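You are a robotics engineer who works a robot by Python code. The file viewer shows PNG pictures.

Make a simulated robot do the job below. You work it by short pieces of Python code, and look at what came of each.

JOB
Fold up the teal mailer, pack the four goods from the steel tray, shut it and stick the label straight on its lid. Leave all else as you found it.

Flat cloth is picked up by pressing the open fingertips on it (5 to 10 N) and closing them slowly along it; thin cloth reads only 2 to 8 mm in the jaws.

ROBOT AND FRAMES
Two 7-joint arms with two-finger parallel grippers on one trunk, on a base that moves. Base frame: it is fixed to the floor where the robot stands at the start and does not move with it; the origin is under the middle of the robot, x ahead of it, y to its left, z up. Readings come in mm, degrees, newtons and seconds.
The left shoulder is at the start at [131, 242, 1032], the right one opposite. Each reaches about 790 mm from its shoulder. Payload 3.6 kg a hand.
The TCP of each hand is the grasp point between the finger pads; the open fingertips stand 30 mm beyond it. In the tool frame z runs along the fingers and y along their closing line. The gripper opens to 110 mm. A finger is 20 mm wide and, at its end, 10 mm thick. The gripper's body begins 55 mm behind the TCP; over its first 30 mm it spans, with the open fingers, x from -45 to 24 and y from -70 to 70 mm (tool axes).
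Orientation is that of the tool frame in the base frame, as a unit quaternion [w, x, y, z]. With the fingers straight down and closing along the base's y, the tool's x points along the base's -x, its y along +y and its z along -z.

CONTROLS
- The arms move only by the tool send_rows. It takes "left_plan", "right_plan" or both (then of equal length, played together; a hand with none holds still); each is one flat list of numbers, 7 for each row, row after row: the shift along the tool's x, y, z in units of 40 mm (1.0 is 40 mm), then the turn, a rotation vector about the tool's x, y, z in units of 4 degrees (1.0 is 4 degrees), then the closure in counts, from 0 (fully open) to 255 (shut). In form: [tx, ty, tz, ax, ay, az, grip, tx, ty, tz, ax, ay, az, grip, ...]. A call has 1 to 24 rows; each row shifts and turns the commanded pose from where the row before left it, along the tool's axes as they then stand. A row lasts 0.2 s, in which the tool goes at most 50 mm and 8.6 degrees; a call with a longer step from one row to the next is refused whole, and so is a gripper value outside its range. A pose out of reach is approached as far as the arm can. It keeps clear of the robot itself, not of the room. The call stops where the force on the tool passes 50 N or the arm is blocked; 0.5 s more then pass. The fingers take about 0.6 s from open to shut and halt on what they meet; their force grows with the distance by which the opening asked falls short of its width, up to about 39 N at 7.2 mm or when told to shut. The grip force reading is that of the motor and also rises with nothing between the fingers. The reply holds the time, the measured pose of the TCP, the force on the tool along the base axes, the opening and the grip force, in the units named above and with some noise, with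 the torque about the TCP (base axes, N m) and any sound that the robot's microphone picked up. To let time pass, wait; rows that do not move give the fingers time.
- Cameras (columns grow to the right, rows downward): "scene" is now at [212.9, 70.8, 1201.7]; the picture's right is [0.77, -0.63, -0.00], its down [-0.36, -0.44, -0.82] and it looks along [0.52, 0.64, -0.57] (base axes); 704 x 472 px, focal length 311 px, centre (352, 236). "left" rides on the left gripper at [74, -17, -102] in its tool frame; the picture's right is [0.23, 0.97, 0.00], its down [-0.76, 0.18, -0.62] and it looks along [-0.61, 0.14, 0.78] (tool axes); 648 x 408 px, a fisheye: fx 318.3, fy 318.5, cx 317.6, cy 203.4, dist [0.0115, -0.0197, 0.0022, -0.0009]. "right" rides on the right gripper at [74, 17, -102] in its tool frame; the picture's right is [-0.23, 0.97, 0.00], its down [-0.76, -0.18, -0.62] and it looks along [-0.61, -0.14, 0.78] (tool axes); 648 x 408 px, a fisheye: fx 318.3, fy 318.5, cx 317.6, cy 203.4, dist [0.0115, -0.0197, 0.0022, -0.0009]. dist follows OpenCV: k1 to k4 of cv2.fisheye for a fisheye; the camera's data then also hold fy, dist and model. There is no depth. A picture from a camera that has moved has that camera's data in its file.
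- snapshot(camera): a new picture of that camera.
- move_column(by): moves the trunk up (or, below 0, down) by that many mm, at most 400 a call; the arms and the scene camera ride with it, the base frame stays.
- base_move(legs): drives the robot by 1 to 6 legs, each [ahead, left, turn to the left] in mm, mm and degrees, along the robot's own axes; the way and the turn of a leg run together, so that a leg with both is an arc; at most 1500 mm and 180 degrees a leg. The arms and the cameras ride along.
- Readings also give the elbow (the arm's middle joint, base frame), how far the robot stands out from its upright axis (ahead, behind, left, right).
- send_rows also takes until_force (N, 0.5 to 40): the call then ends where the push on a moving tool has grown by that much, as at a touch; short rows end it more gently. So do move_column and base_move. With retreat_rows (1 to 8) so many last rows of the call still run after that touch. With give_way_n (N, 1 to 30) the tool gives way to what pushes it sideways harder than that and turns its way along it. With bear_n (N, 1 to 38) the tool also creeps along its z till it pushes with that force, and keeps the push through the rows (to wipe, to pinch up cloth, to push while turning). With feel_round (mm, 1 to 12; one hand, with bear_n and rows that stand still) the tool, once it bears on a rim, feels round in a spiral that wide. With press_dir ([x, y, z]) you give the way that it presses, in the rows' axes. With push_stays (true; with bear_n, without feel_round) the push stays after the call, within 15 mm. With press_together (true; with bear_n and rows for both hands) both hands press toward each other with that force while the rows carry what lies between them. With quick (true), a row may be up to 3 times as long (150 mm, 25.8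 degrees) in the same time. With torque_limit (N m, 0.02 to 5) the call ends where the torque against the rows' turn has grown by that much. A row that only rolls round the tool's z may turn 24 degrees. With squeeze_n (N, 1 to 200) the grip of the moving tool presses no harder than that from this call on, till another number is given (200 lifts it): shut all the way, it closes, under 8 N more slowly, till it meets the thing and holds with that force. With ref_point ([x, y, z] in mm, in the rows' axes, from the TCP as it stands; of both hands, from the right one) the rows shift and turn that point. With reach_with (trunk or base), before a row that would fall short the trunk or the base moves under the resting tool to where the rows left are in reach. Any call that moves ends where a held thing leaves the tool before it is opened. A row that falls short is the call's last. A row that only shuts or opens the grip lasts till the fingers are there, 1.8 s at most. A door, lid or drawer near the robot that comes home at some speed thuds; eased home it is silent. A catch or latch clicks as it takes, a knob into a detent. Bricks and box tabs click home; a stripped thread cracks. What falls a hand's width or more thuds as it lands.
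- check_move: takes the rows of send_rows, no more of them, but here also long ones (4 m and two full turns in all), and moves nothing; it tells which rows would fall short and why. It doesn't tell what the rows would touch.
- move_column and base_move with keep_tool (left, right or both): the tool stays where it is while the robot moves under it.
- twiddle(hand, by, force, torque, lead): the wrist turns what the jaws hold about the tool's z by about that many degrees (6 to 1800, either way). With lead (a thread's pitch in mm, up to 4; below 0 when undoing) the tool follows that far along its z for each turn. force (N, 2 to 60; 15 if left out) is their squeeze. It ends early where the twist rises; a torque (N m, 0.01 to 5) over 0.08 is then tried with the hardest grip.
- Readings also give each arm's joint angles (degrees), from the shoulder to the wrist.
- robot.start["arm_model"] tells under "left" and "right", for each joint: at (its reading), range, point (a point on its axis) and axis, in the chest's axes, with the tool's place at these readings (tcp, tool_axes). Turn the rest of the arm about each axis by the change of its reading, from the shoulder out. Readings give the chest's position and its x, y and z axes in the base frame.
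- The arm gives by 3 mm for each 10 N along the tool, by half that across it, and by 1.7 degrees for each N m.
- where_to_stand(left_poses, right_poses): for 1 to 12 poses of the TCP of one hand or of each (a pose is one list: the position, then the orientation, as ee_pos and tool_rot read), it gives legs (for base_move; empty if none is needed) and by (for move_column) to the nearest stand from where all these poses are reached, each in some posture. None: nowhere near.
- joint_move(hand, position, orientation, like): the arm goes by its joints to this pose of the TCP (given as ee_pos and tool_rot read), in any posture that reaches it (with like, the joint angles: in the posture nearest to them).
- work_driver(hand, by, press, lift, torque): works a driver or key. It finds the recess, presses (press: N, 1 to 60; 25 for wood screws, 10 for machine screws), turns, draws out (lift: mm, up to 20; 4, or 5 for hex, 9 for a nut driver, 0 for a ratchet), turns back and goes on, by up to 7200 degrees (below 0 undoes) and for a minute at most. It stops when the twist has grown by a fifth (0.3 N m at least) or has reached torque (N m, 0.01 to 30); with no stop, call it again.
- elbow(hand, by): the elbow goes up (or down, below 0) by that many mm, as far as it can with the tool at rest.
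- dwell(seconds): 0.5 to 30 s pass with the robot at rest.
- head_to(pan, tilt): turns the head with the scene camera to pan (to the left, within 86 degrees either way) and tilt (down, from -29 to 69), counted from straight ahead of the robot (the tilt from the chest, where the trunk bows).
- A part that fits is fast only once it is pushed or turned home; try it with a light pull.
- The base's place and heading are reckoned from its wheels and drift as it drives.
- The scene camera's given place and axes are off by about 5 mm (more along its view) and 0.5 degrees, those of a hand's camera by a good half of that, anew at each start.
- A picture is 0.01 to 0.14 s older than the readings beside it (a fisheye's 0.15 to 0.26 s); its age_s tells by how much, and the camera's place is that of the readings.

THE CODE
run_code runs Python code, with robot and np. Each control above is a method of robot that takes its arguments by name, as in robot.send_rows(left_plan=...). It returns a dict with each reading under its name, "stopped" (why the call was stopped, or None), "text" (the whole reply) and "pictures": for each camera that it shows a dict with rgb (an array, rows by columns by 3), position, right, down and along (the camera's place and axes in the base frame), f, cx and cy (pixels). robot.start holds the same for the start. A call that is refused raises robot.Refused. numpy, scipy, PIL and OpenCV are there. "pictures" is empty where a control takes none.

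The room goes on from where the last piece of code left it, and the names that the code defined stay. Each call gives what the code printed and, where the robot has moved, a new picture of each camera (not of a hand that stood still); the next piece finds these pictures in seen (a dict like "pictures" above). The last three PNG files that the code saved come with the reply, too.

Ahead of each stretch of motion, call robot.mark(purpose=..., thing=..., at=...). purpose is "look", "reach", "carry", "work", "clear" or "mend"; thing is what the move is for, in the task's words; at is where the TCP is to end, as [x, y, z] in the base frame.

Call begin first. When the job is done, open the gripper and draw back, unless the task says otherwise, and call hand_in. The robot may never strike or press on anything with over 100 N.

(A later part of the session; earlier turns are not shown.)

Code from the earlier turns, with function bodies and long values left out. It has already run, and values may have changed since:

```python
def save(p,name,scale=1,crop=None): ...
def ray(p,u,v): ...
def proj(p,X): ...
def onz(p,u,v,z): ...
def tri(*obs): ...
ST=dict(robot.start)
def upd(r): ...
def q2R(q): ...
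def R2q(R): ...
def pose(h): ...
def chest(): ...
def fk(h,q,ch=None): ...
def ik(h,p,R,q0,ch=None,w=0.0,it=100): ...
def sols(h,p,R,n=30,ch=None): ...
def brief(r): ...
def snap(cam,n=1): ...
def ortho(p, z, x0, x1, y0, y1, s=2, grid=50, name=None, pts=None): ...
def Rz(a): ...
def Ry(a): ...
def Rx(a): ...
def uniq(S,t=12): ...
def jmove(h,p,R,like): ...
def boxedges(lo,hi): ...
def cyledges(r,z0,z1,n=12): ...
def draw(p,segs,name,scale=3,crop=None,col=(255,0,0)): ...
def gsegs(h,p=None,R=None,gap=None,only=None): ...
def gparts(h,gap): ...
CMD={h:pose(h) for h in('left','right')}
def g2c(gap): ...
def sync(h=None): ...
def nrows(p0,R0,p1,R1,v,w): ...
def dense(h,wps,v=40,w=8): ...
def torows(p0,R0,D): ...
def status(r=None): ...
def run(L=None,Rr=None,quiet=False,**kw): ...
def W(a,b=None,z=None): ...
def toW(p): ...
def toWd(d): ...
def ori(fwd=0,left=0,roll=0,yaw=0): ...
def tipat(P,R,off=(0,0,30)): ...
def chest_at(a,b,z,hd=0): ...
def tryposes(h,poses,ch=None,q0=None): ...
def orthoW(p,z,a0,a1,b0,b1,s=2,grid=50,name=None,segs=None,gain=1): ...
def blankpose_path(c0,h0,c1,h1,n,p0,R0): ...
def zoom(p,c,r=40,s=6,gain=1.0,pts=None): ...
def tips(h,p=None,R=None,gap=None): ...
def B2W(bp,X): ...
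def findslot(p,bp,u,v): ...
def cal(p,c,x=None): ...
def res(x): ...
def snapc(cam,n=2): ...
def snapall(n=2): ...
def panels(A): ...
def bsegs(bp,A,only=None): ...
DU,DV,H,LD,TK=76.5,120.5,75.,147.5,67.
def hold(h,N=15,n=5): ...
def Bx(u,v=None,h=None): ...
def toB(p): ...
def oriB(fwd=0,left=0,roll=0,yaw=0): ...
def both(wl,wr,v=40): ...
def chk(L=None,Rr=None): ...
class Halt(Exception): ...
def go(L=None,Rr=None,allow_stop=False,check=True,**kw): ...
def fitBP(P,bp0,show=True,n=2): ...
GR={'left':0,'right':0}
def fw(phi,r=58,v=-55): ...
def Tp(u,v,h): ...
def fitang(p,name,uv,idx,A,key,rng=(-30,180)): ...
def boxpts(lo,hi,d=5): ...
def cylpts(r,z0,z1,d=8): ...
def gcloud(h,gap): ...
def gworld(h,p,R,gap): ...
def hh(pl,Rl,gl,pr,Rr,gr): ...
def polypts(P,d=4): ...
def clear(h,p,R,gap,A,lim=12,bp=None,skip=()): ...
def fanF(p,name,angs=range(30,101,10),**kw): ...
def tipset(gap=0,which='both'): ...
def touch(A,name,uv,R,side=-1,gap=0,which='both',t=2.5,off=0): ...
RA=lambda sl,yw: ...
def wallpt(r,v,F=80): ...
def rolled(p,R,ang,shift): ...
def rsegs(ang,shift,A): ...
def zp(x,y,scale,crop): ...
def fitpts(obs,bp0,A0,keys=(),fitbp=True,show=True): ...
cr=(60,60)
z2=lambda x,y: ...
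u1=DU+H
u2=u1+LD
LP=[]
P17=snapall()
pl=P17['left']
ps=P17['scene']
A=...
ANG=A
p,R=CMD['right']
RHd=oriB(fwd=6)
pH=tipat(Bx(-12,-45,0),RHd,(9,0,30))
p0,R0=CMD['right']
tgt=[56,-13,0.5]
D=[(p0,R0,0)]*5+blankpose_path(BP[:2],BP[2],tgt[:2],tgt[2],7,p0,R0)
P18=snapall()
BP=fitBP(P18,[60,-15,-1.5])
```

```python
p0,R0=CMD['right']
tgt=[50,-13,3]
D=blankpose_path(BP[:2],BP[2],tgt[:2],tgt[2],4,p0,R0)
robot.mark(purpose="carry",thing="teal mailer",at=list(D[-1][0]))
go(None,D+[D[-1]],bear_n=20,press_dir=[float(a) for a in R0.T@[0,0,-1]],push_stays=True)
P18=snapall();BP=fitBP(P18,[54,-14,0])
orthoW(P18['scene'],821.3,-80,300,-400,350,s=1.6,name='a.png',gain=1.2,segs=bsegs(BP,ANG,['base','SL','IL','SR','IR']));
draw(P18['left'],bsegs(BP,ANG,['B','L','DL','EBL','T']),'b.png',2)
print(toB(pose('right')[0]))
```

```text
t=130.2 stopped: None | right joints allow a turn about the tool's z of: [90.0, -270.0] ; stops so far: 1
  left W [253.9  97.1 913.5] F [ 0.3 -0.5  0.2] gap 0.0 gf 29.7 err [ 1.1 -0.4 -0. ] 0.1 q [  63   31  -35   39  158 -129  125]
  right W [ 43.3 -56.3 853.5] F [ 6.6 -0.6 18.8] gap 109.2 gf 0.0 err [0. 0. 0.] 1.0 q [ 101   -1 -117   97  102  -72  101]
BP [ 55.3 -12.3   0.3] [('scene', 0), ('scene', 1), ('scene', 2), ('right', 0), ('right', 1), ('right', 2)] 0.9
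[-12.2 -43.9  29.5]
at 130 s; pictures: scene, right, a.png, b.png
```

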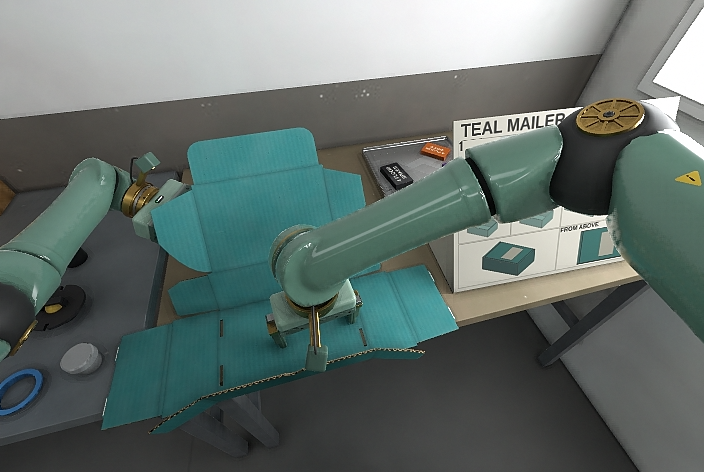

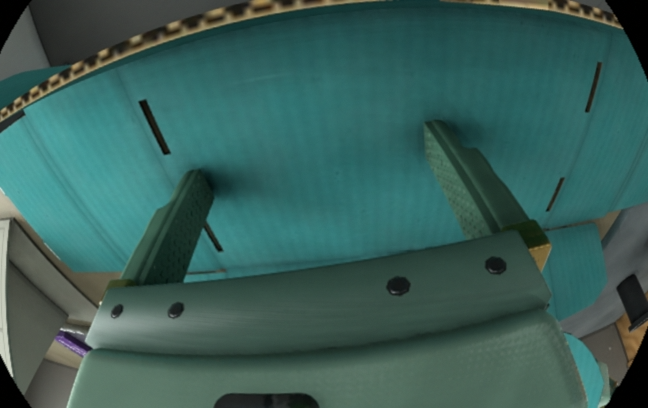

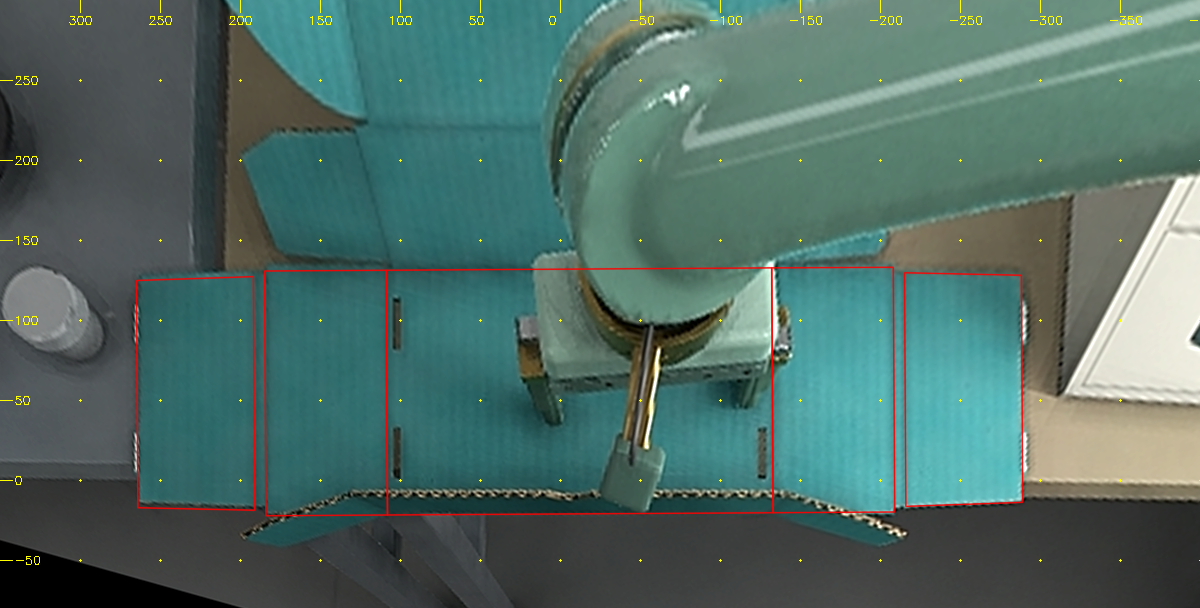

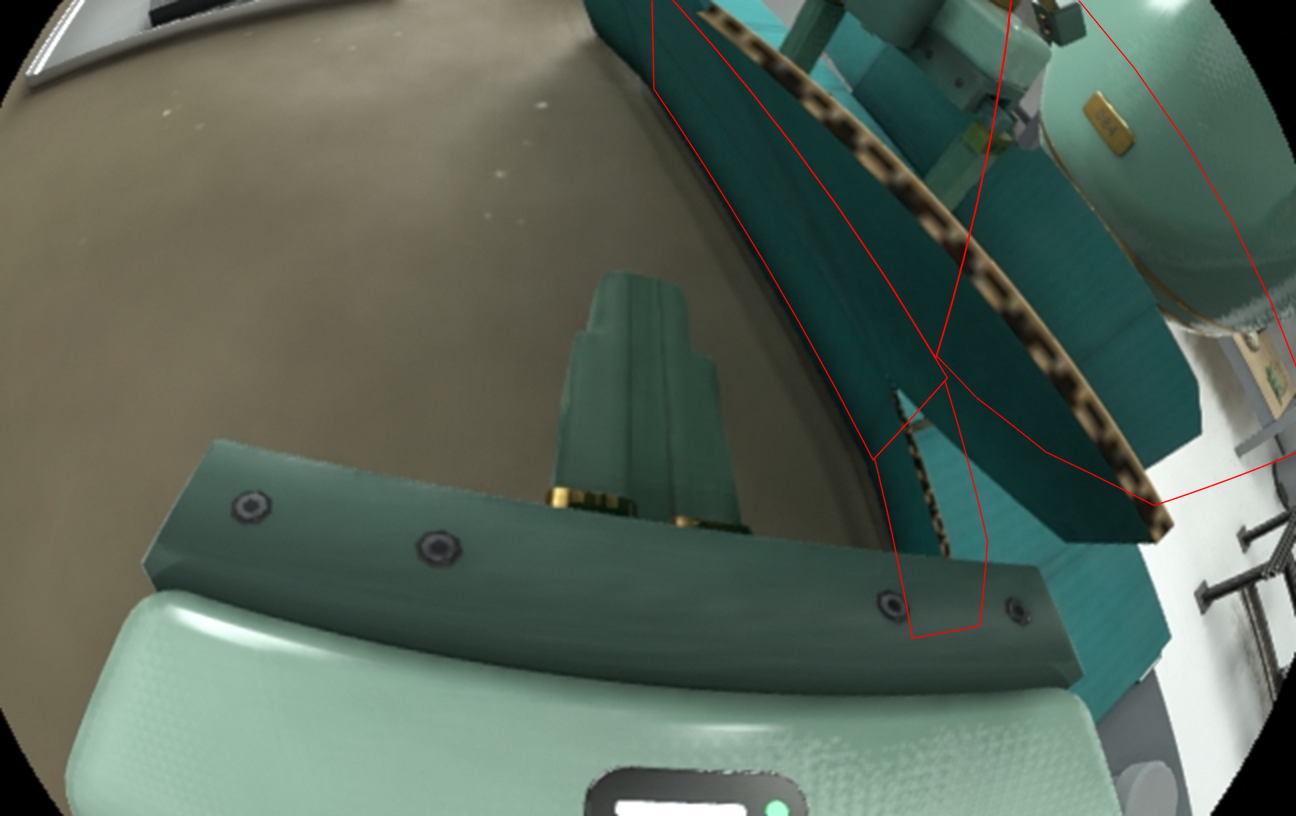

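```python
pl=P18['left'];ps=P18['scene']
_,A=fitpts([(pl,'DL',(u1+119,175),z2(1165,530)),(pl,'DL',(u1+64,175),z2(1066,542)),(pl,'B',(u1,112),z2(893,388)),(pl,'DL',(u2-6,110),z2(708,16)),(ps,'L',(u2,109.5),(191,186)),(ps,'L',(u2,-109.5),(323,168)),(ps,'DL',(u1+119,175),(150,212)),(ps,'EBL',(DU+57,189),(169,291))],BP,dict(ANG,B=65,L=-14),keys=('B','L','DL','EBL'),fitbp=False)
ANG=A
draw(ps,bsegs(BP,A),'a.png',3,(60,60,480,450));draw(pl,bsegs(BP,A,['B','L','DL','EBL','T']),'b.png',2)
```

```text
fit [ 55.3 -12.3   0.3  59.7 -11.1  15.   -8.2] ('B', 'L', 'DL', 'EBL') res 12.7
at 130 s; pictures: a.png, b.png
```

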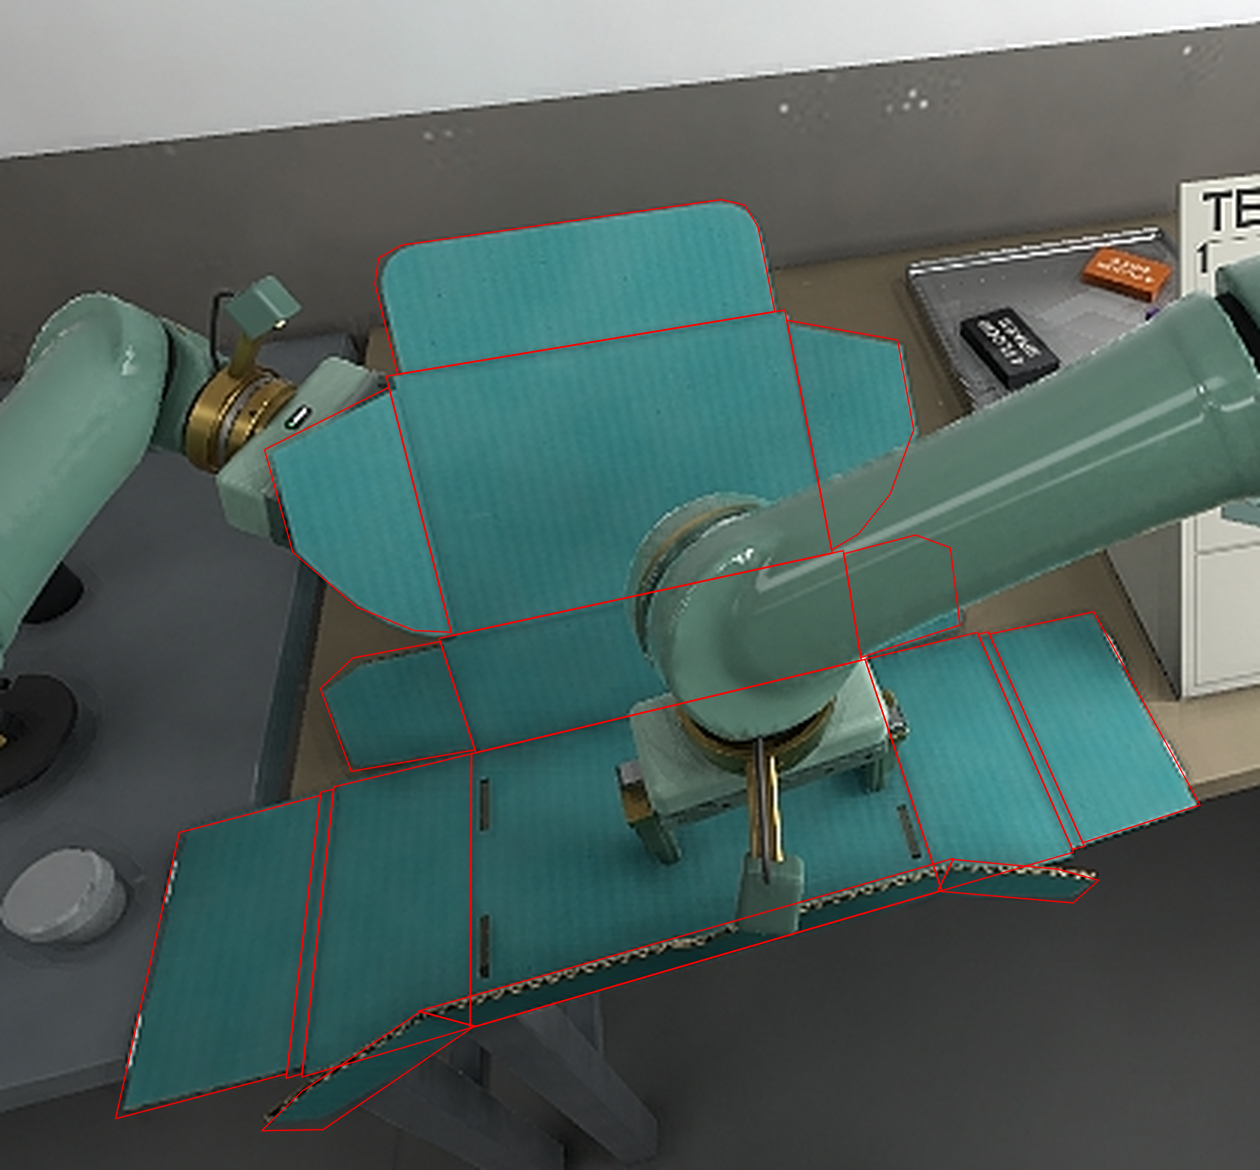

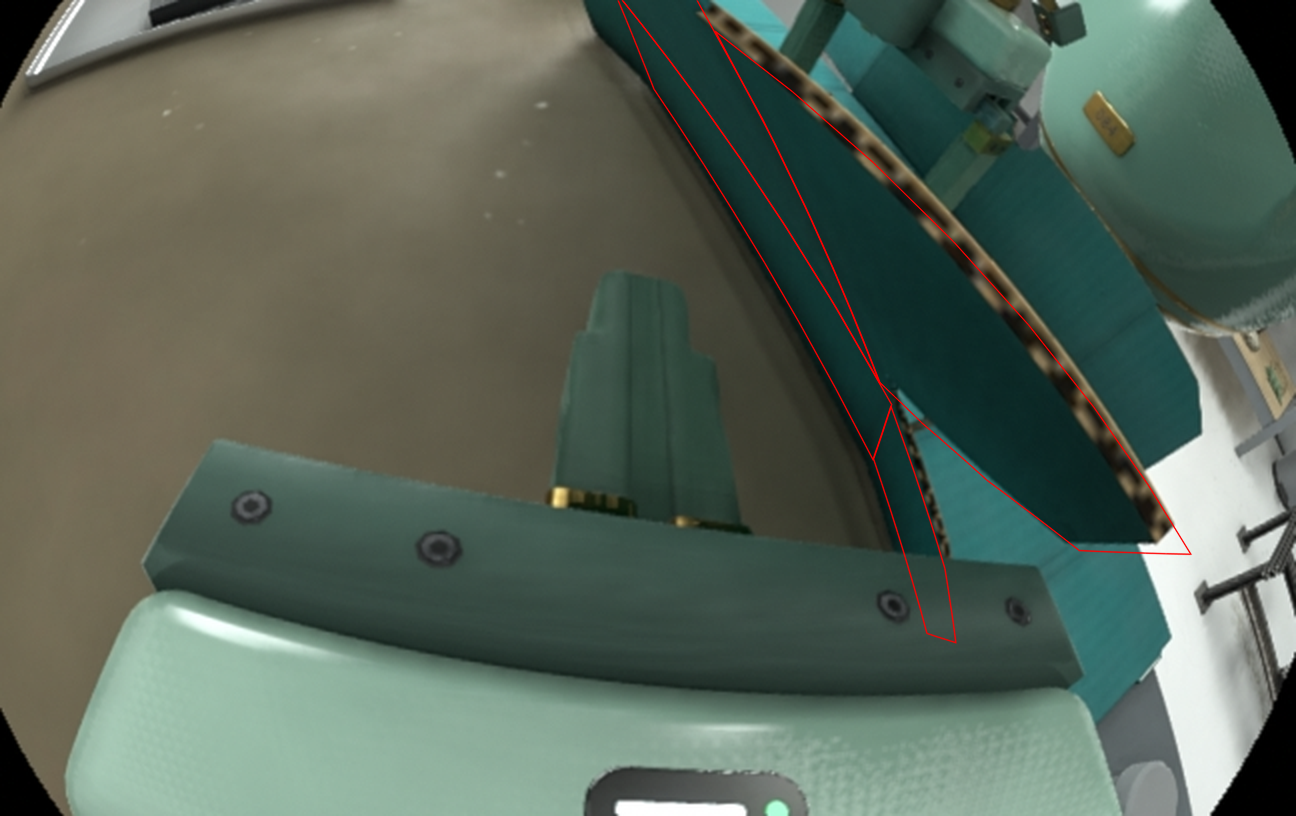

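```python
ANG.update(B=61,L=-12,EBL=-8,EBR=-10)
def earpath(h,name,R,psis,rs,s_=50,A=None,t=2.5):
    A=A or ANG;sg=1 if name[2]=='L' else -1;su=1 if name[1]=='B' else -1
    return [(touch(dict(A,**{name:a}),name,(su*(DU+r_),sg*(118+s_)),R,t=t),R,255) for a,r_ in zip(psis,rs)]
RE=RA(45,0)
psis=(-18,10,35,60,85,110,130,148,166);rs=(34,32,30,28,26,24,22,22,22)
PB=earpath('left','EBL',RE,psis,rs)
for a,w in zip(psis,PB): print(a,toB(w[0]+RE@[0,0,30]),clear('left',w[0],RE,0,dict(ANG,EBL=max(a,-8)),lim=8),hh(w[0],RE,0,*pose('right'),110)[0])
psF=(-32,0,30,60,85,110,130,148,166)
PF=earpath('left','EFL',RE,psF,rs)
for a,w in zip(psF,PF): print(a,toB(w[0]+RE@[0,0,30]),clear('left',w[0],RE,0,dict(ANG,EBL=80,EFL=max(a,-20)),lim=8),hh(w[0],RE,0,*pose('right'),110)[0])
p,R=pose('left');print(toB(p+R@[0,0,30]))
app=[(tipat(Bx(172,165,62),RA(30,12)),RA(30,12),255),(tipat(Bx(135,178,30),RA(42,2)),RA(42,2),255)]
sync('left');D=dense('left',app+PB[:1],v=12)
for d in D: print(clear('left',d[0],d[1],0,ANG,lim=10),toW(d[0]-d[1]@[0,0,190]))
print(chk(dense('left',app+PB)))
```

```text
-18 [116. 162.  17.] ['f+/EBL 1', 'f-/EBL 1'] 171.1
10 [ 97.2 169.8  25.1] ['f+/EBL 1', 'f-/EBL 3'] 165.7
35 [ 77.1 167.8  34. ] ['f+/EBL 1'] 153.9
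60 [ 58.2 154.9  42.2] ['f+/EBL 2', 'f-/EBL 6'] 134.3
85 [ 46.3 132.2  46.5] ['f+/EBL 2', 'f-/EBL 3'] 109.0
110 [ 44.  110.5  45.5] ['f+/EBL 5', 'f-/EBL 2'] 88.7
130 [47.6 94.1 41.2] ['f+/EBL 8', 'f-/EBL 3'] 76.7
148 [56.4 81.1 36.3] ['f-/EBL 3'] 72.9
166 [66.4 72.4 30.8] ['body/DL 1', 'f-/EBL 2'] 75.4
-32 [-119.2  153.6   27. ] ['f-/EFL 1'] 144.9
0 [-94.8 168.   29.3] ['f+/EFL 8', 'f-/EFL 0'] 146.6
30 [-69.7 168.7  31.7] ['f-/EFL 2'] 140.0
60 [-45.2 154.5  33.9] ['f+/EFL 7', 'f-/EFL 2'] 122.6
85 [-32.8 132.1  34.1] ['f+/EFL 3', 'f-/EFL 2'] 99.2
110 [-30.6 111.5  32.5] ['f+/EFL 2', 'f-/EFL 5'] 78.5
130 [-34.6  95.6  29.7] ['f+/EFL 2'] 63.0
148 [-43.5  82.4  28.2] ['f+/EFL 2'] 50.8
166 [-56.9  72.4  25.8] ['f+/EFL 2'] 43.9
[186.8  83.4  78.3]
[] [324.1 266.4 986. ]
[] [315.7 277.6 987.5]
[] [307.3 288.7 989. ]
[] [298.8 299.5 990.5]
[] [290.4 310.  991.9]
[] [281.9 320.3 993.3]
[] [273.3 330.4 994.7]
[] [264.8 340.3 996. ]
[] [250.4 339.2 997.4]
[] [236.1 337.6 998.7]
[] [222.  335.5 999.7]
[] [ 207.9  332.9 1000.6]
[] [ 194.   329.9 1001.2]
['f+/EBL 1'] [185.7 322.  999.7]
['f+/EBL 1', 'f-/EBL 8'] [177.5 314.  998.2]
['f+/EBL 1', 'f-/EBL 1'] [169.3 306.  996.6]
True
at 130 s; pictures: scene
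```

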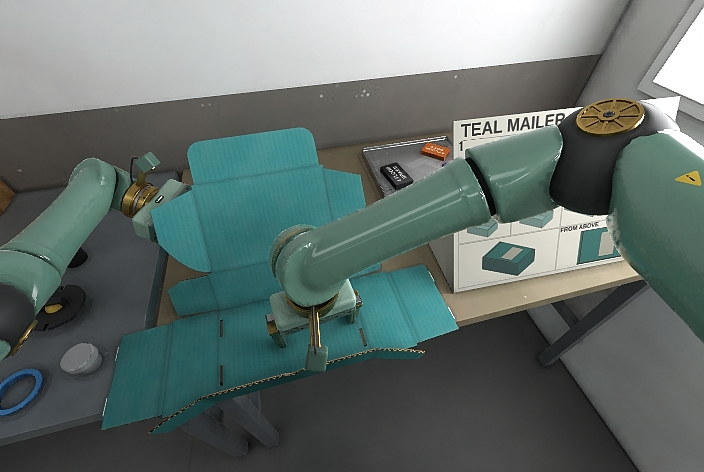

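```python
yws=(0,0,0,0,-3,-7,-11,-15,-16)
PB=[earpath('left','EBL',RA(45,y),[a],[r_])[0] for a,r_,y in zip(psis[:-1]+(170,),rs,yws)]
print(clear('left',PB[-1][0],PB[-1][1],0,dict(ANG,EBL=166),lim=8),hh(*PB[-1][:2],0,*pose('right'),110))
robot.mark(purpose="reach",thing="teal mailer left rear ear",at=list(PB[0][0]))
D1=dense('left',app+PB[:1],v=35);n1=len(D1)
go(D1,None,quiet=True)
robot.mark(purpose="work",thing="teal mailer left rear ear",at=list(PB[-1][0]))
D=dense('left',PB[1:],v=24)
go(D+[D[-1]]*3,None)
P19=snapall()
draw(P19['left'],bsegs(BP,dict(ANG,EBL=165,B=55),['B','EBL']),'a.png',2);save(P19['scene'],'b.png',4,(90,180,400,440))
```

```text
['f+/EBL 7', 'f-/EBL 1'] (np.float64(74.9), 'body', 'body')
t=134.7 stopped: None | left hand out of reach, approached as far as the arm can: row 9 (row 9: joint 7 at its end (1 is at the shoulder); short by 3.0 mm and 1.0 degrees) ; left joints allow a turn about the tool's z of: [340.0, 0.0] ; stops so far: 1
  left W [103.9  91.9 883.5] F [0.6 0.9 1.1] gap 0.0 gf 30.0 err [0. 0. 0.] 0.0 q [ 12  55 -18 125  90 -67 172]
  right W [ 41.4 -54.6 853.7] F [ 3.8 -3.  20.2] gap 109.2 gf 0.0 err [-1.9  1.7  0.2] 0.5 q [ 102   -1 -117   98  102  -73  100]
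t=134.7 stopped: None | left hand out of reach, approached as far as the arm can: row 9 (row 9: joint 7 at its end (1 is at the shoulder); short by 3.0 mm and 1.0 degrees) ; left joints allow a turn about the tool's z of: [340.0, 0.0] ; stops so far: 1
  left W [103.9  91.9 883.5] F [0.6 0.9 1.1] gap 0.0 gf 30.0 err [0. 0. 0.] 0.0 q [ 12  55 -18 125  90 -67 172]
  right W [ 41.4 -54.6 853.7] F [ 3.8 -3.  20.2] gap 109.2 gf 0.0 err [-1.9  1.7  0.2] 0.5 q [ 102   -1 -117   98  102  -73  100]
Traceback (most recent call last):
  File "code67", line 10, in <module>
    go(D+[D[-1]]*3,None)
    ~~^^^^^^^^^^^^^^^^^^
  File "code35", line 16, in go
    status(r);raise Halt('stopped')
              ^^^^^^^^^^^^^^^^^^^^^
Halt: stopped
at 135 s; pictures: scene, left
```

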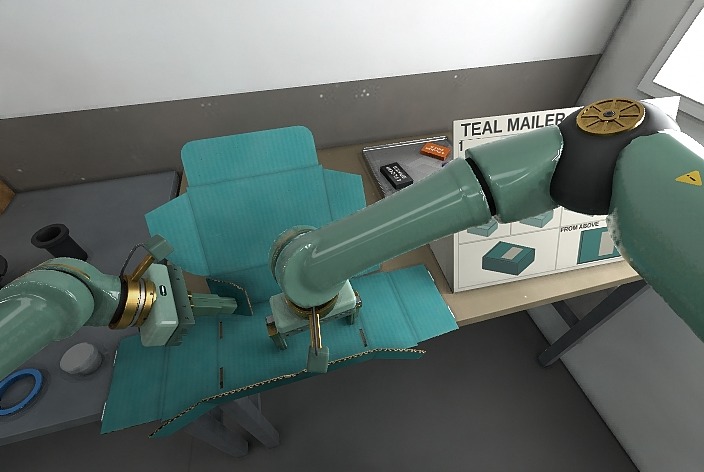

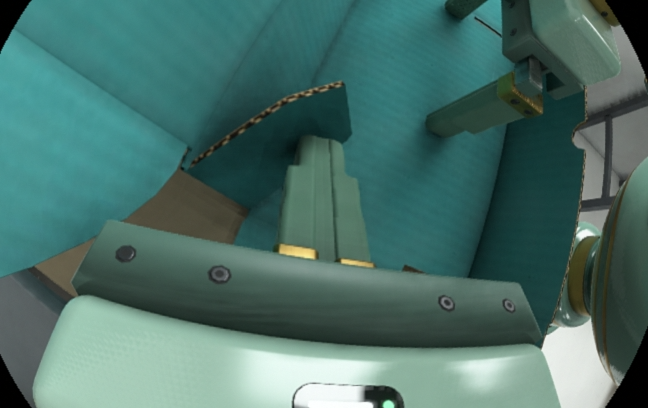

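```python
GR['left']=255
P19=snapall();BP=fitBP(P19,BP)
PB2=[earpath('left','EBL',RA(45,y)@Rz(ro),[a],[22])[0] for a,y,ro in((152,-14,12),(163,-15,20),(173,-16,25))]
for w in PB2: print(clear('left',w[0],w[1],0,dict(ANG,EBL=160),lim=8),hh(*w[:2],0,*pose('right'),110))
robot.mark(purpose="work",thing="teal mailer left rear ear",at=list(PB2[-1][0]))
D=dense('left',PB2,v=24)
go(D+[D[-1]]*3,None)
P19=snapall()
draw(P19['left'],bsegs(BP,dict(ANG,EBL=165,B=55),['B','EBL']),'a.png',2);save(P19['scene'],'b.png',4,(90,180,400,440))
```

```text
BP [ 53.1 -12.8   0.8] [('scene', 0), ('scene', 1), ('scene', 2), ('left', 2), ('right', 0), ('right', 1), ('right', 2)] 1.9
['f-/EBL 8'] (np.float64(71.2), 'f+', 'f+')
['f+/EBL 7', 'f-/EBL 1'] (np.float64(72.2), 'f+', 'f+')
['f-/B 7', 'f+/EBL 2', 'f-/EBL 1'] (np.float64(74.8), 'f+', 'f+')
t=136.3 stopped: None | left joints allow a turn about the tool's z of: [320.0, -20.0] ; stops so far: 1
  left W [116.8  78.8 872.8] F [-0.6 -0.2  0.1] gap 0.0 gf 30.0 err [-0.   0.4 -0.8] 0.2 q [ 15  52 -22 122  86 -68 151]
  right W [ 41.4 -54.6 853.7] F [ 4.9 -2.2 19.8] gap 109.2 gf 0.0 err [-1.9  1.7  0.2] 0.5 q [ 102   -1 -117   98  102  -73  100]
at 136 s; pictures: scene, left, a.png, b.png
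```

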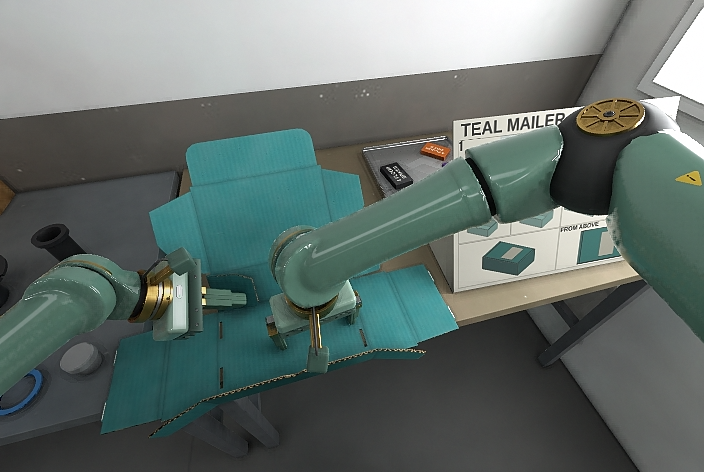

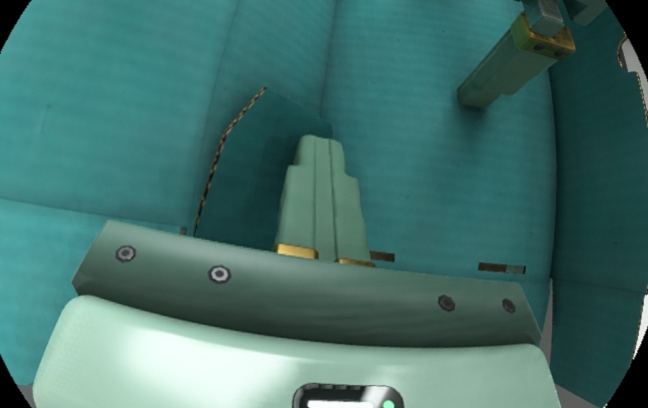

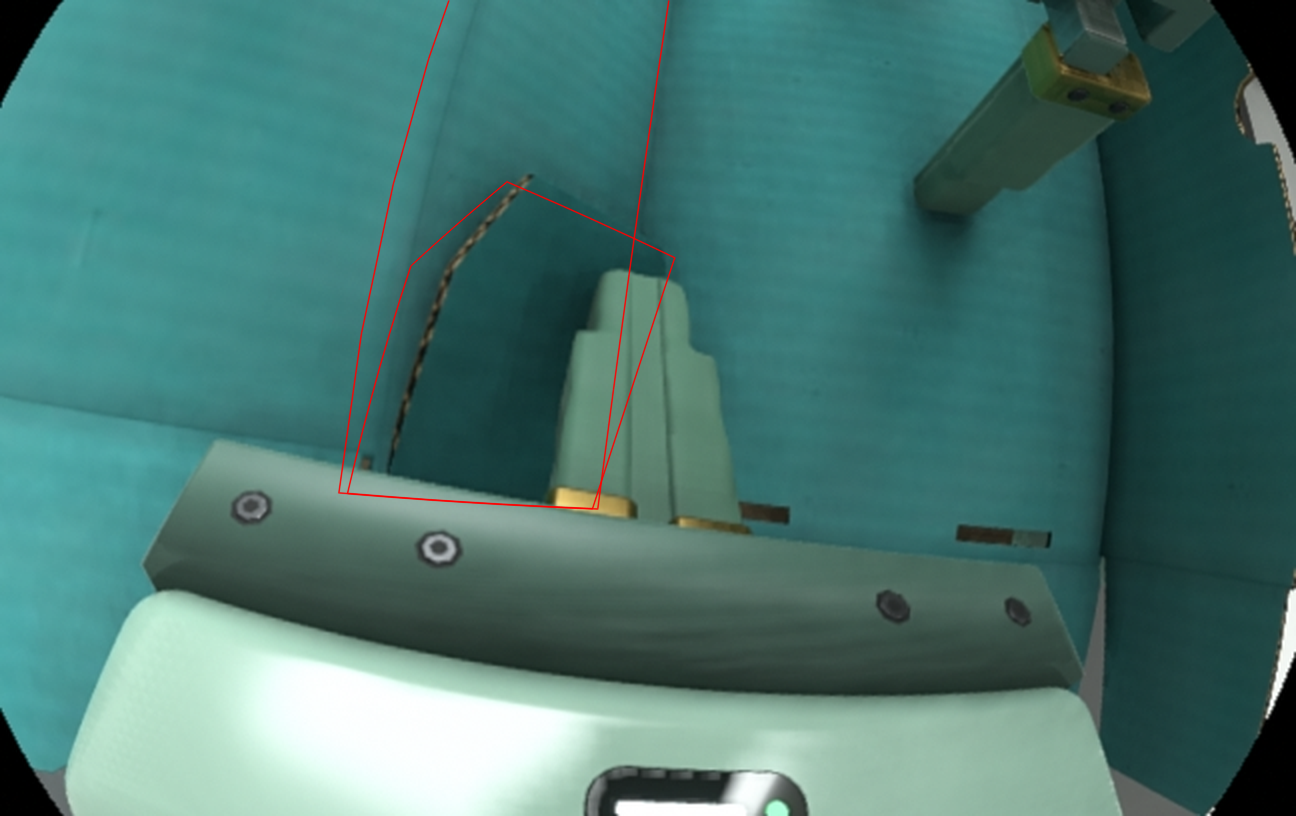

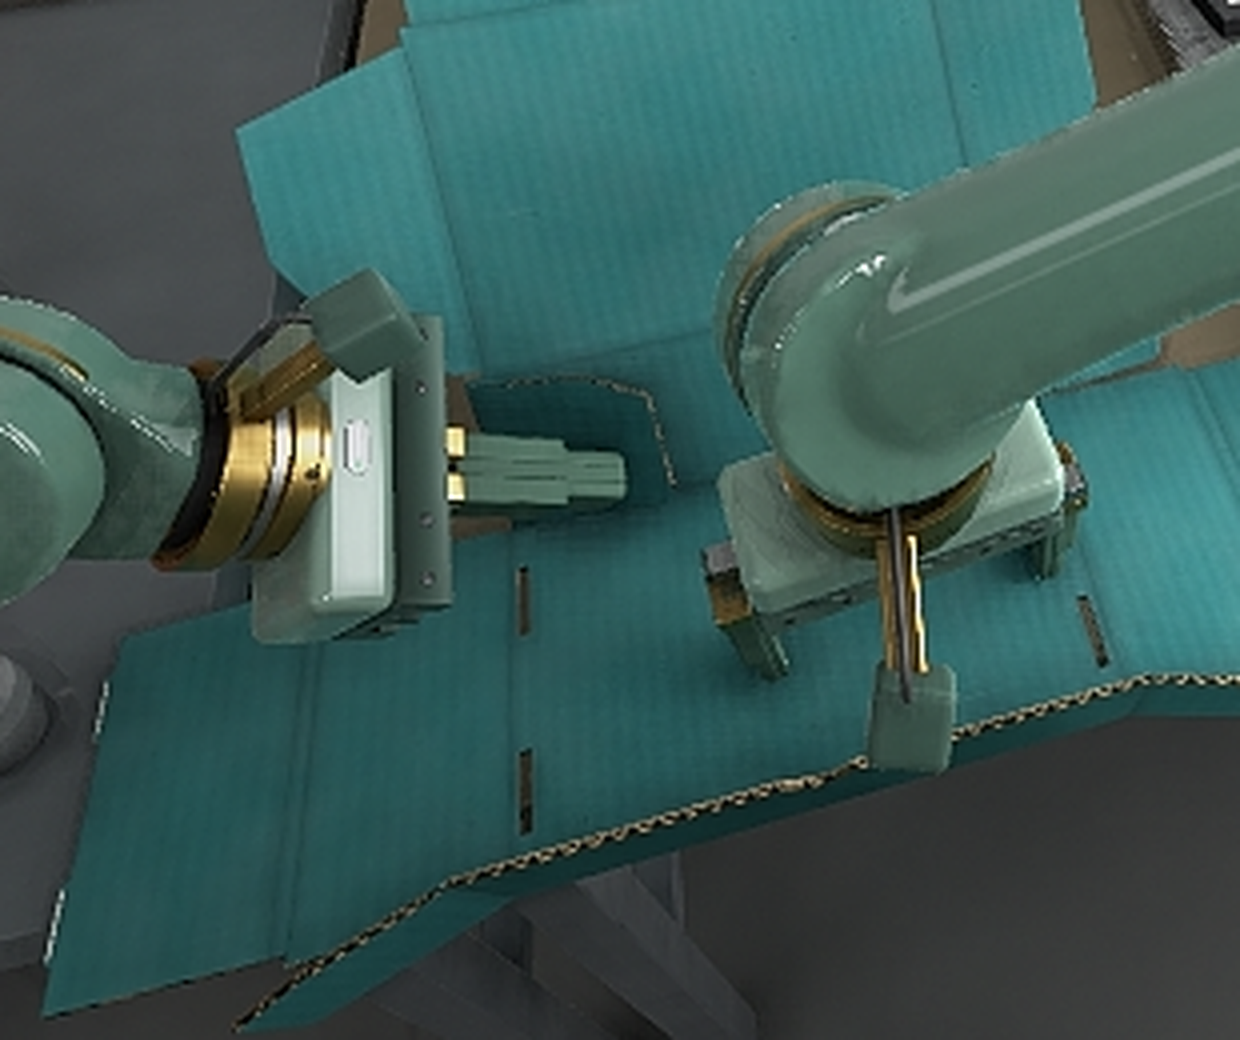

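```python
RG=oriB(left=-28,roll=25)
back=[earpath('left','EBL',R,[a],[r_])[0] for a,R,r_ in((150,RA(45,-15)@Rz(27),22),(125,RA(48,-12)@Rz(32),24),(100,RA(50,-10)@Rz(38),26),(72,RA(52,-8)@Rz(44),28))]
tr=[(tipat(Bx(-10,185,45),oriB(left=-32,roll=38)),oriB(left=-32,roll=38),255),(tipat(Bx(-95,208,38),RG),RG,255),(tipat(Bx(-128,185,30),RG),RG,255)]
psF=(-34,0,30,60,85,110,130,150,170)
PF=earpath('left','EFL',RG,psF,(28,26,24,22,22,22,22,22,22))
D=dense('left',back+tr+PF[:1],v=30)
for d in D[4:]: print(toB(d[0]+d[1]@[0,0,30]),clear('left',d[0],d[1],0,dict(ANG,EBL=85),lim=8))
for a,w in zip(psF,PF): print(a,clear('left',w[0],RG,0,dict(ANG,EBL=85,EFL=max(a,-20)),lim=8),hh(w[0],RG,0,*pose('right'),110))
print(chk(dense('left',back+tr+PF)))
```

```text
[ 51.9 145.6  45.6] []
[ 31.2 158.6  45.4] []
[ 10.6 171.8  45.2] []
[-10. 185.  45.] []
[-38.4 192.7  42.7] []
[-66.7 200.3  40.3] []
[-95. 208.  38.] []
[-111.5  196.5   34. ] ['f-/EFL 2']
[-128.  185.   30.] ['f-/EFL 6']
[-123.   169.1   25.6] ['f+/EFL 3', 'f-/EFL 1']
[-118.   153.2   21.1] ['f+/EFL 1', 'f-/EFL 1']
-34 ['f+/EFL 1', 'f-/EFL 1'] (np.float64(137.0), 'body', 'body')
0 ['f+/EFL 1', 'f-/EFL 1'] (np.float64(143.0), 'body', 'body')
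30 ['f-/EFL 1'] (np.float64(136.4), 'body', 'body')
60 ['f-/EFL 2'] (np.float64(116.5), 'f-', 'f+')
85 ['f-/EFL 2'] (np.float64(97.0), 'f-', 'f+')
110 ['f+/EFL 7', 'f-/EFL 2'] (np.float64(75.3), 'f-', 'f+')
130 ['f+/EFL 5', 'f-/EFL 2'] (np.float64(57.7), 'f-', 'f+')
150 ['f+/EFL 2', 'f-/EFL 2'] (np.float64(46.3), 'f-', 'f+')
170 ['f+/EFL 2', 'f-/EFL 5'] (np.float64(42.7), 'f-', 'f+')
check: left hand would fall short: row 11, 12, 13 (row 11: joint 4 at its end (1 is at the shoulder); short by 19.0 mm and 3.0 degrees; another posture of the arm reaches the last pose; with reach_with the robot looks for a place from which the rows are in reach)
False
at 136 s; pictures: scene
```

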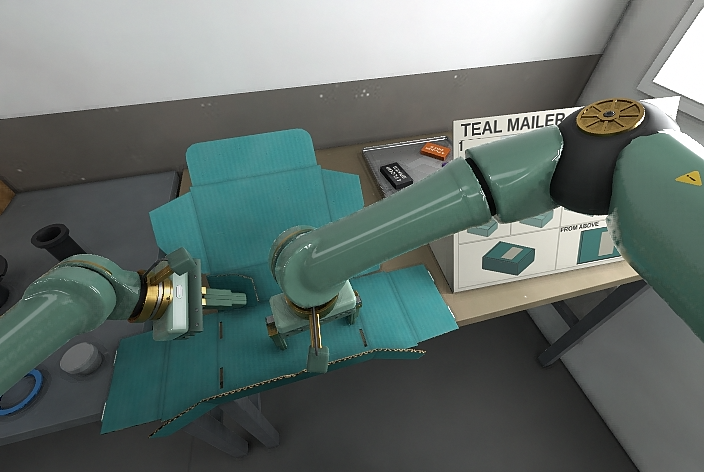

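```python
robot.mark(purpose="clear",thing="teal mailer left rear ear",at=list(tr[0][0]))
go(dense('left',back+tr[:1],v=30),None,quiet=True)
print(toW([ST['robot x, y, heading'][0],ST['robot x, y, heading'][1],0]),ST['robot x, y, heading'])
robot.mark(purpose="reach",thing="teal mailer left front ear",at=list(tr[0][0]))
r=upd(robot.base_move(legs=[[-50,-8,15]],keep_tool="both"));status(r)
r=upd(robot.move_column(by=65,keep_tool="both"));status(r);sync()
print(toW([ST['robot x, y, heading'][0],ST['robot x, y, heading'][1],0]),ST['robot x, y, heading'],toW(ST['chest position']))
P20=snapall();BP=fitBP(P20,BP)
draw(P20['scene'],bsegs(BP,dict(ANG,EBL=88)),'a.png',3,(150,90,570,440));draw(P20['left'],bsegs(BP,dict(ANG,EBL=88),['B','EBL','F','EFL']),'b.png',2)
```

```text
[-358.7   -6.2    0. ] [82.3, 574.5, -18.7]
t=141.2 stopped: None | stops so far: 1
  left W [ 35.6 193.  894.4] F [ 0.6 -0.7 -0.2] gap 0.0 gf 29.9 err [-4.9  5.  -0. ] 0.5 q [  40   47  -35  110  112 -100  112]
  right W [ 41.9 -50.2 853.2] F [ 4.5 -3.6 21.2] gap 109.5 gf 0.1 err [-1.5  6.1 -0.3] 0.5 q [ 104   15 -120  102  100  -70  102]
t=142.9 stopped: None | stops so far: 1
  left W [ 37.3 193.  893.2] F [-0.3  0.8  0.3] gap 0.0 gf 30.2 err [-3.2  5.  -1.2] 0.5 q [ 34  42 -36 100 105 -96 101]
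  right W [ 41.9 -50.2 853.2] F [ 3.3  0.3 19.2] gap 109.5 gf 0.0 err [-1.5  6.1 -0.3] 0.5 q [  92   12 -123   91   95  -65   97]
[-406.7   -1.9    0. ] [34.7, 581.5, -3.0] [-372.4   -4.7 1239.6]
BP [51.8 -8.   1.4] [('scene', 1), ('left', 0), ('left', 1), ('right', 0), ('right', 1), ('right', 2)] 0.8
at 143 s; pictures: scene, right, left, a.png, b.png
```

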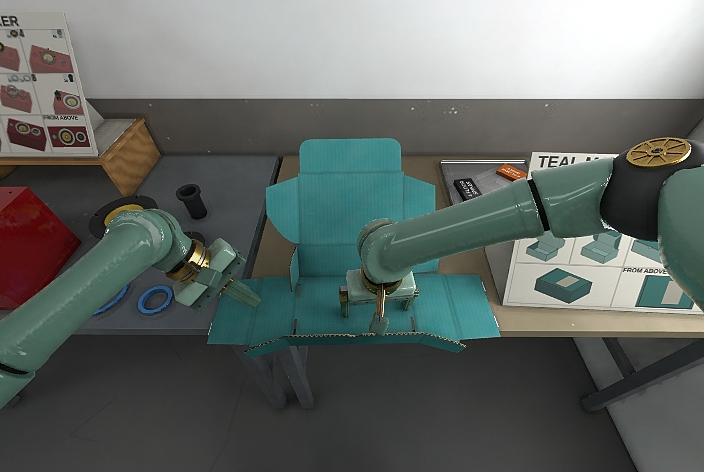

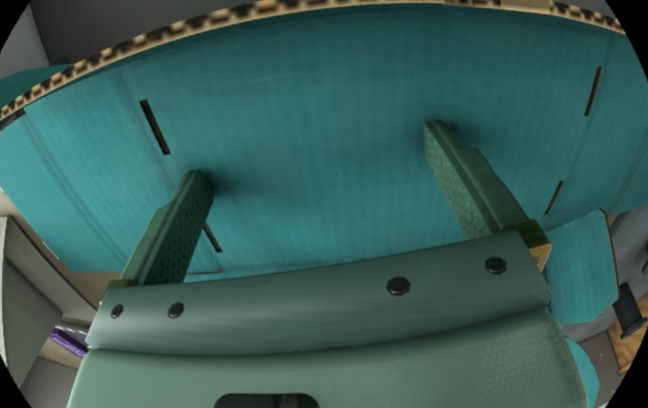

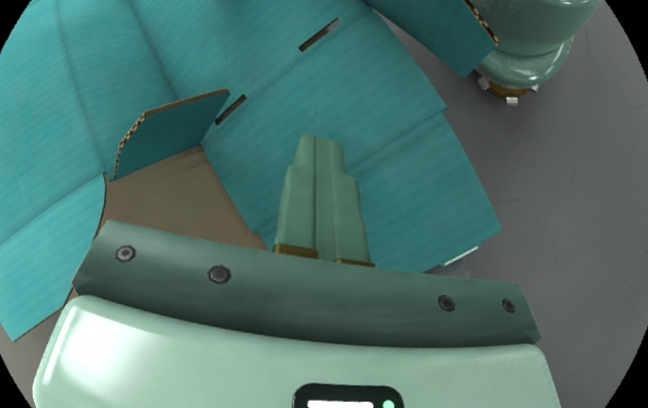

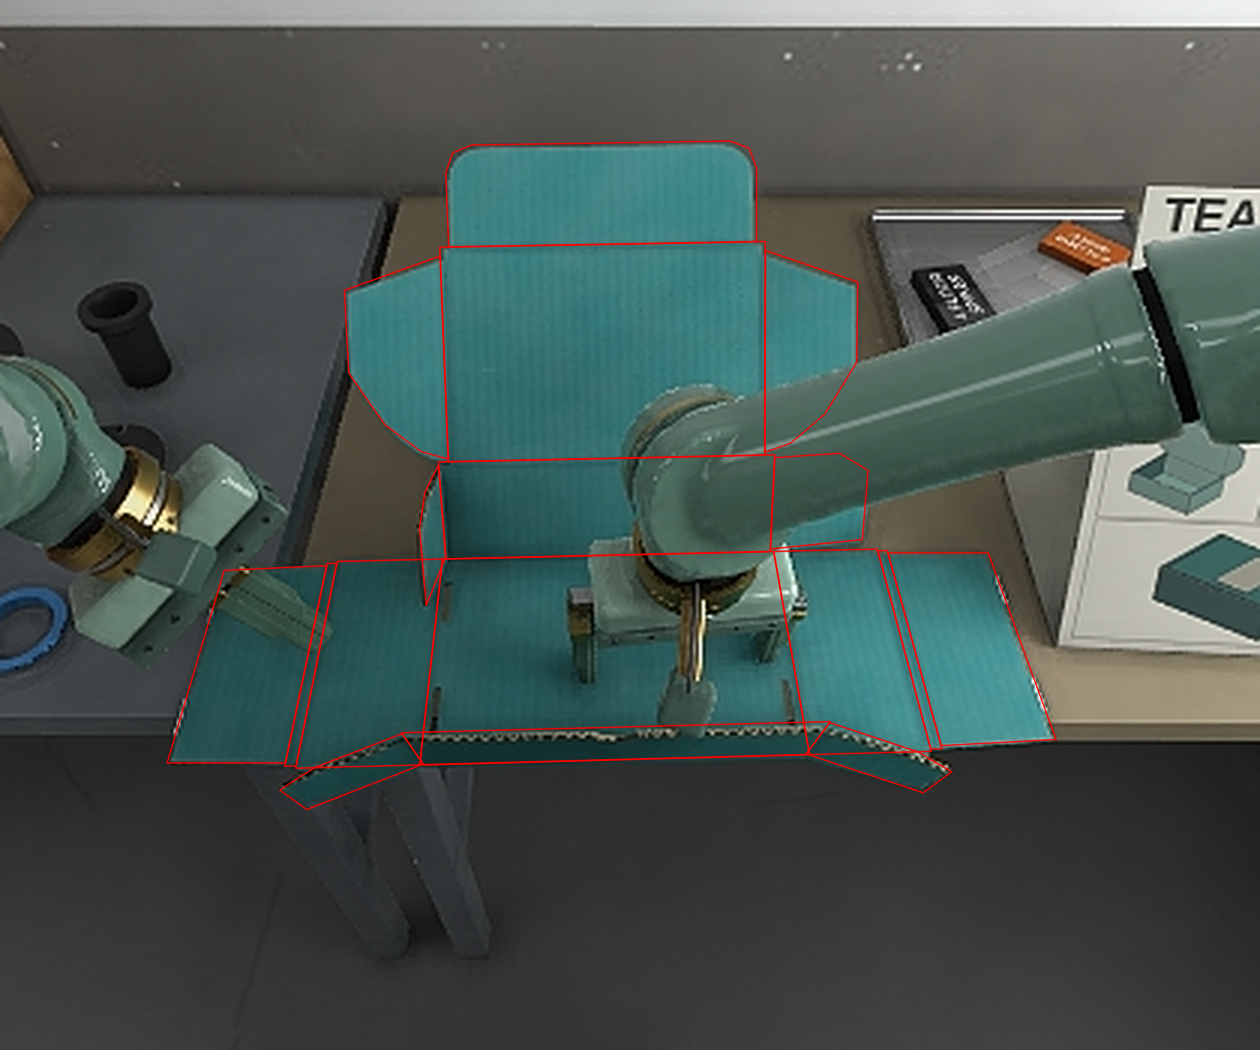

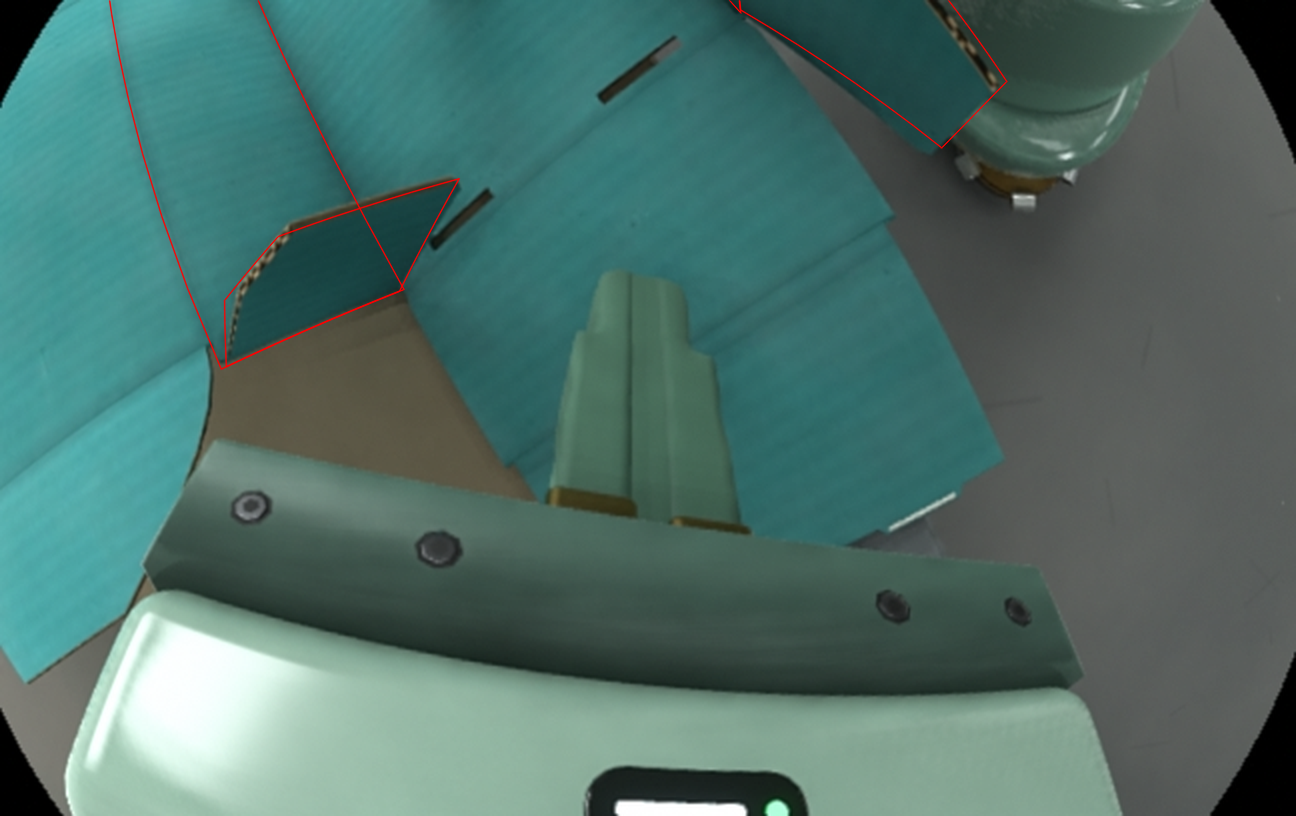

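```python
ANG.update(EBL=88,F=78)
RG=oriB(left=-28,roll=25)
tr=[(tipat(Bx(-95,214,38),RG),RG,255),(tipat(Bx(-132,198,30),RG),RG,255),(tipat(Bx(-133,168,26),RG),RG,255)]
psF=(-25,0,30,60,85,110,130,150,163,173)
PF=earpath('left','EFL',RG,psF,(28,26,24,22,22,22,22,22,22,22))
robot.mark(purpose="reach",thing="teal mailer left front ear",at=list(tr[-1][0]))
assert chk(dense('left',tr+PF))
go(dense('left',tr,v=35),None,quiet=True)
robot.mark(purpose="work",thing="teal mailer left front ear",at=list(PF[-1][0]))
D=dense('left',PF,v=28)
go(D+[D[-1]]*3,None)
P21=snapall(1)
back=earpath('left','EFL',RG,(150,125,100,72),(22,24,26,30))
robot.mark(purpose="clear",thing="teal mailer left front ear",at=list(back[-1][0]))
go(dense('left',back,v=28),None,quiet=True)
P22=snapall();BP=fitBP(P22,BP)
draw(P21['left'],bsegs(BP,dict(ANG,EFL=168),['F','EFL']),'a.png',2);draw(P22['scene'],bsegs(BP,dict(ANG,EFL=88)),'b.png',4,(190,200,510,380))
```

```text
t=147.4 stopped: None | left joints allow a turn about the tool's z of: [280.0, -60.0] ; stops so far: 1
  left W [-12.8  74.3 877.4] F [ 0.8  0.8 -0.4] gap 0.0 gf 30.8 err [-1.3 -0.4  1.2] 0.2 q [ 33  30 -47 109  87 -98 108]
  right W [ 41.8 -50.2 853.2] F [ 3.  -0.8 19.6] gap 109.5 gf 0.0 err [-0.1 -0.   0. ] 0.2 q [  92   12 -123   91   95  -65   96]
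BP [51.5 -7.3  1.3] [('scene', 0), ('scene', 1), ('scene', 2), ('right', 0), ('right', 1), ('right', 2)] 0.6
at 149 s; pictures: scene, left, a.png, b.png
```

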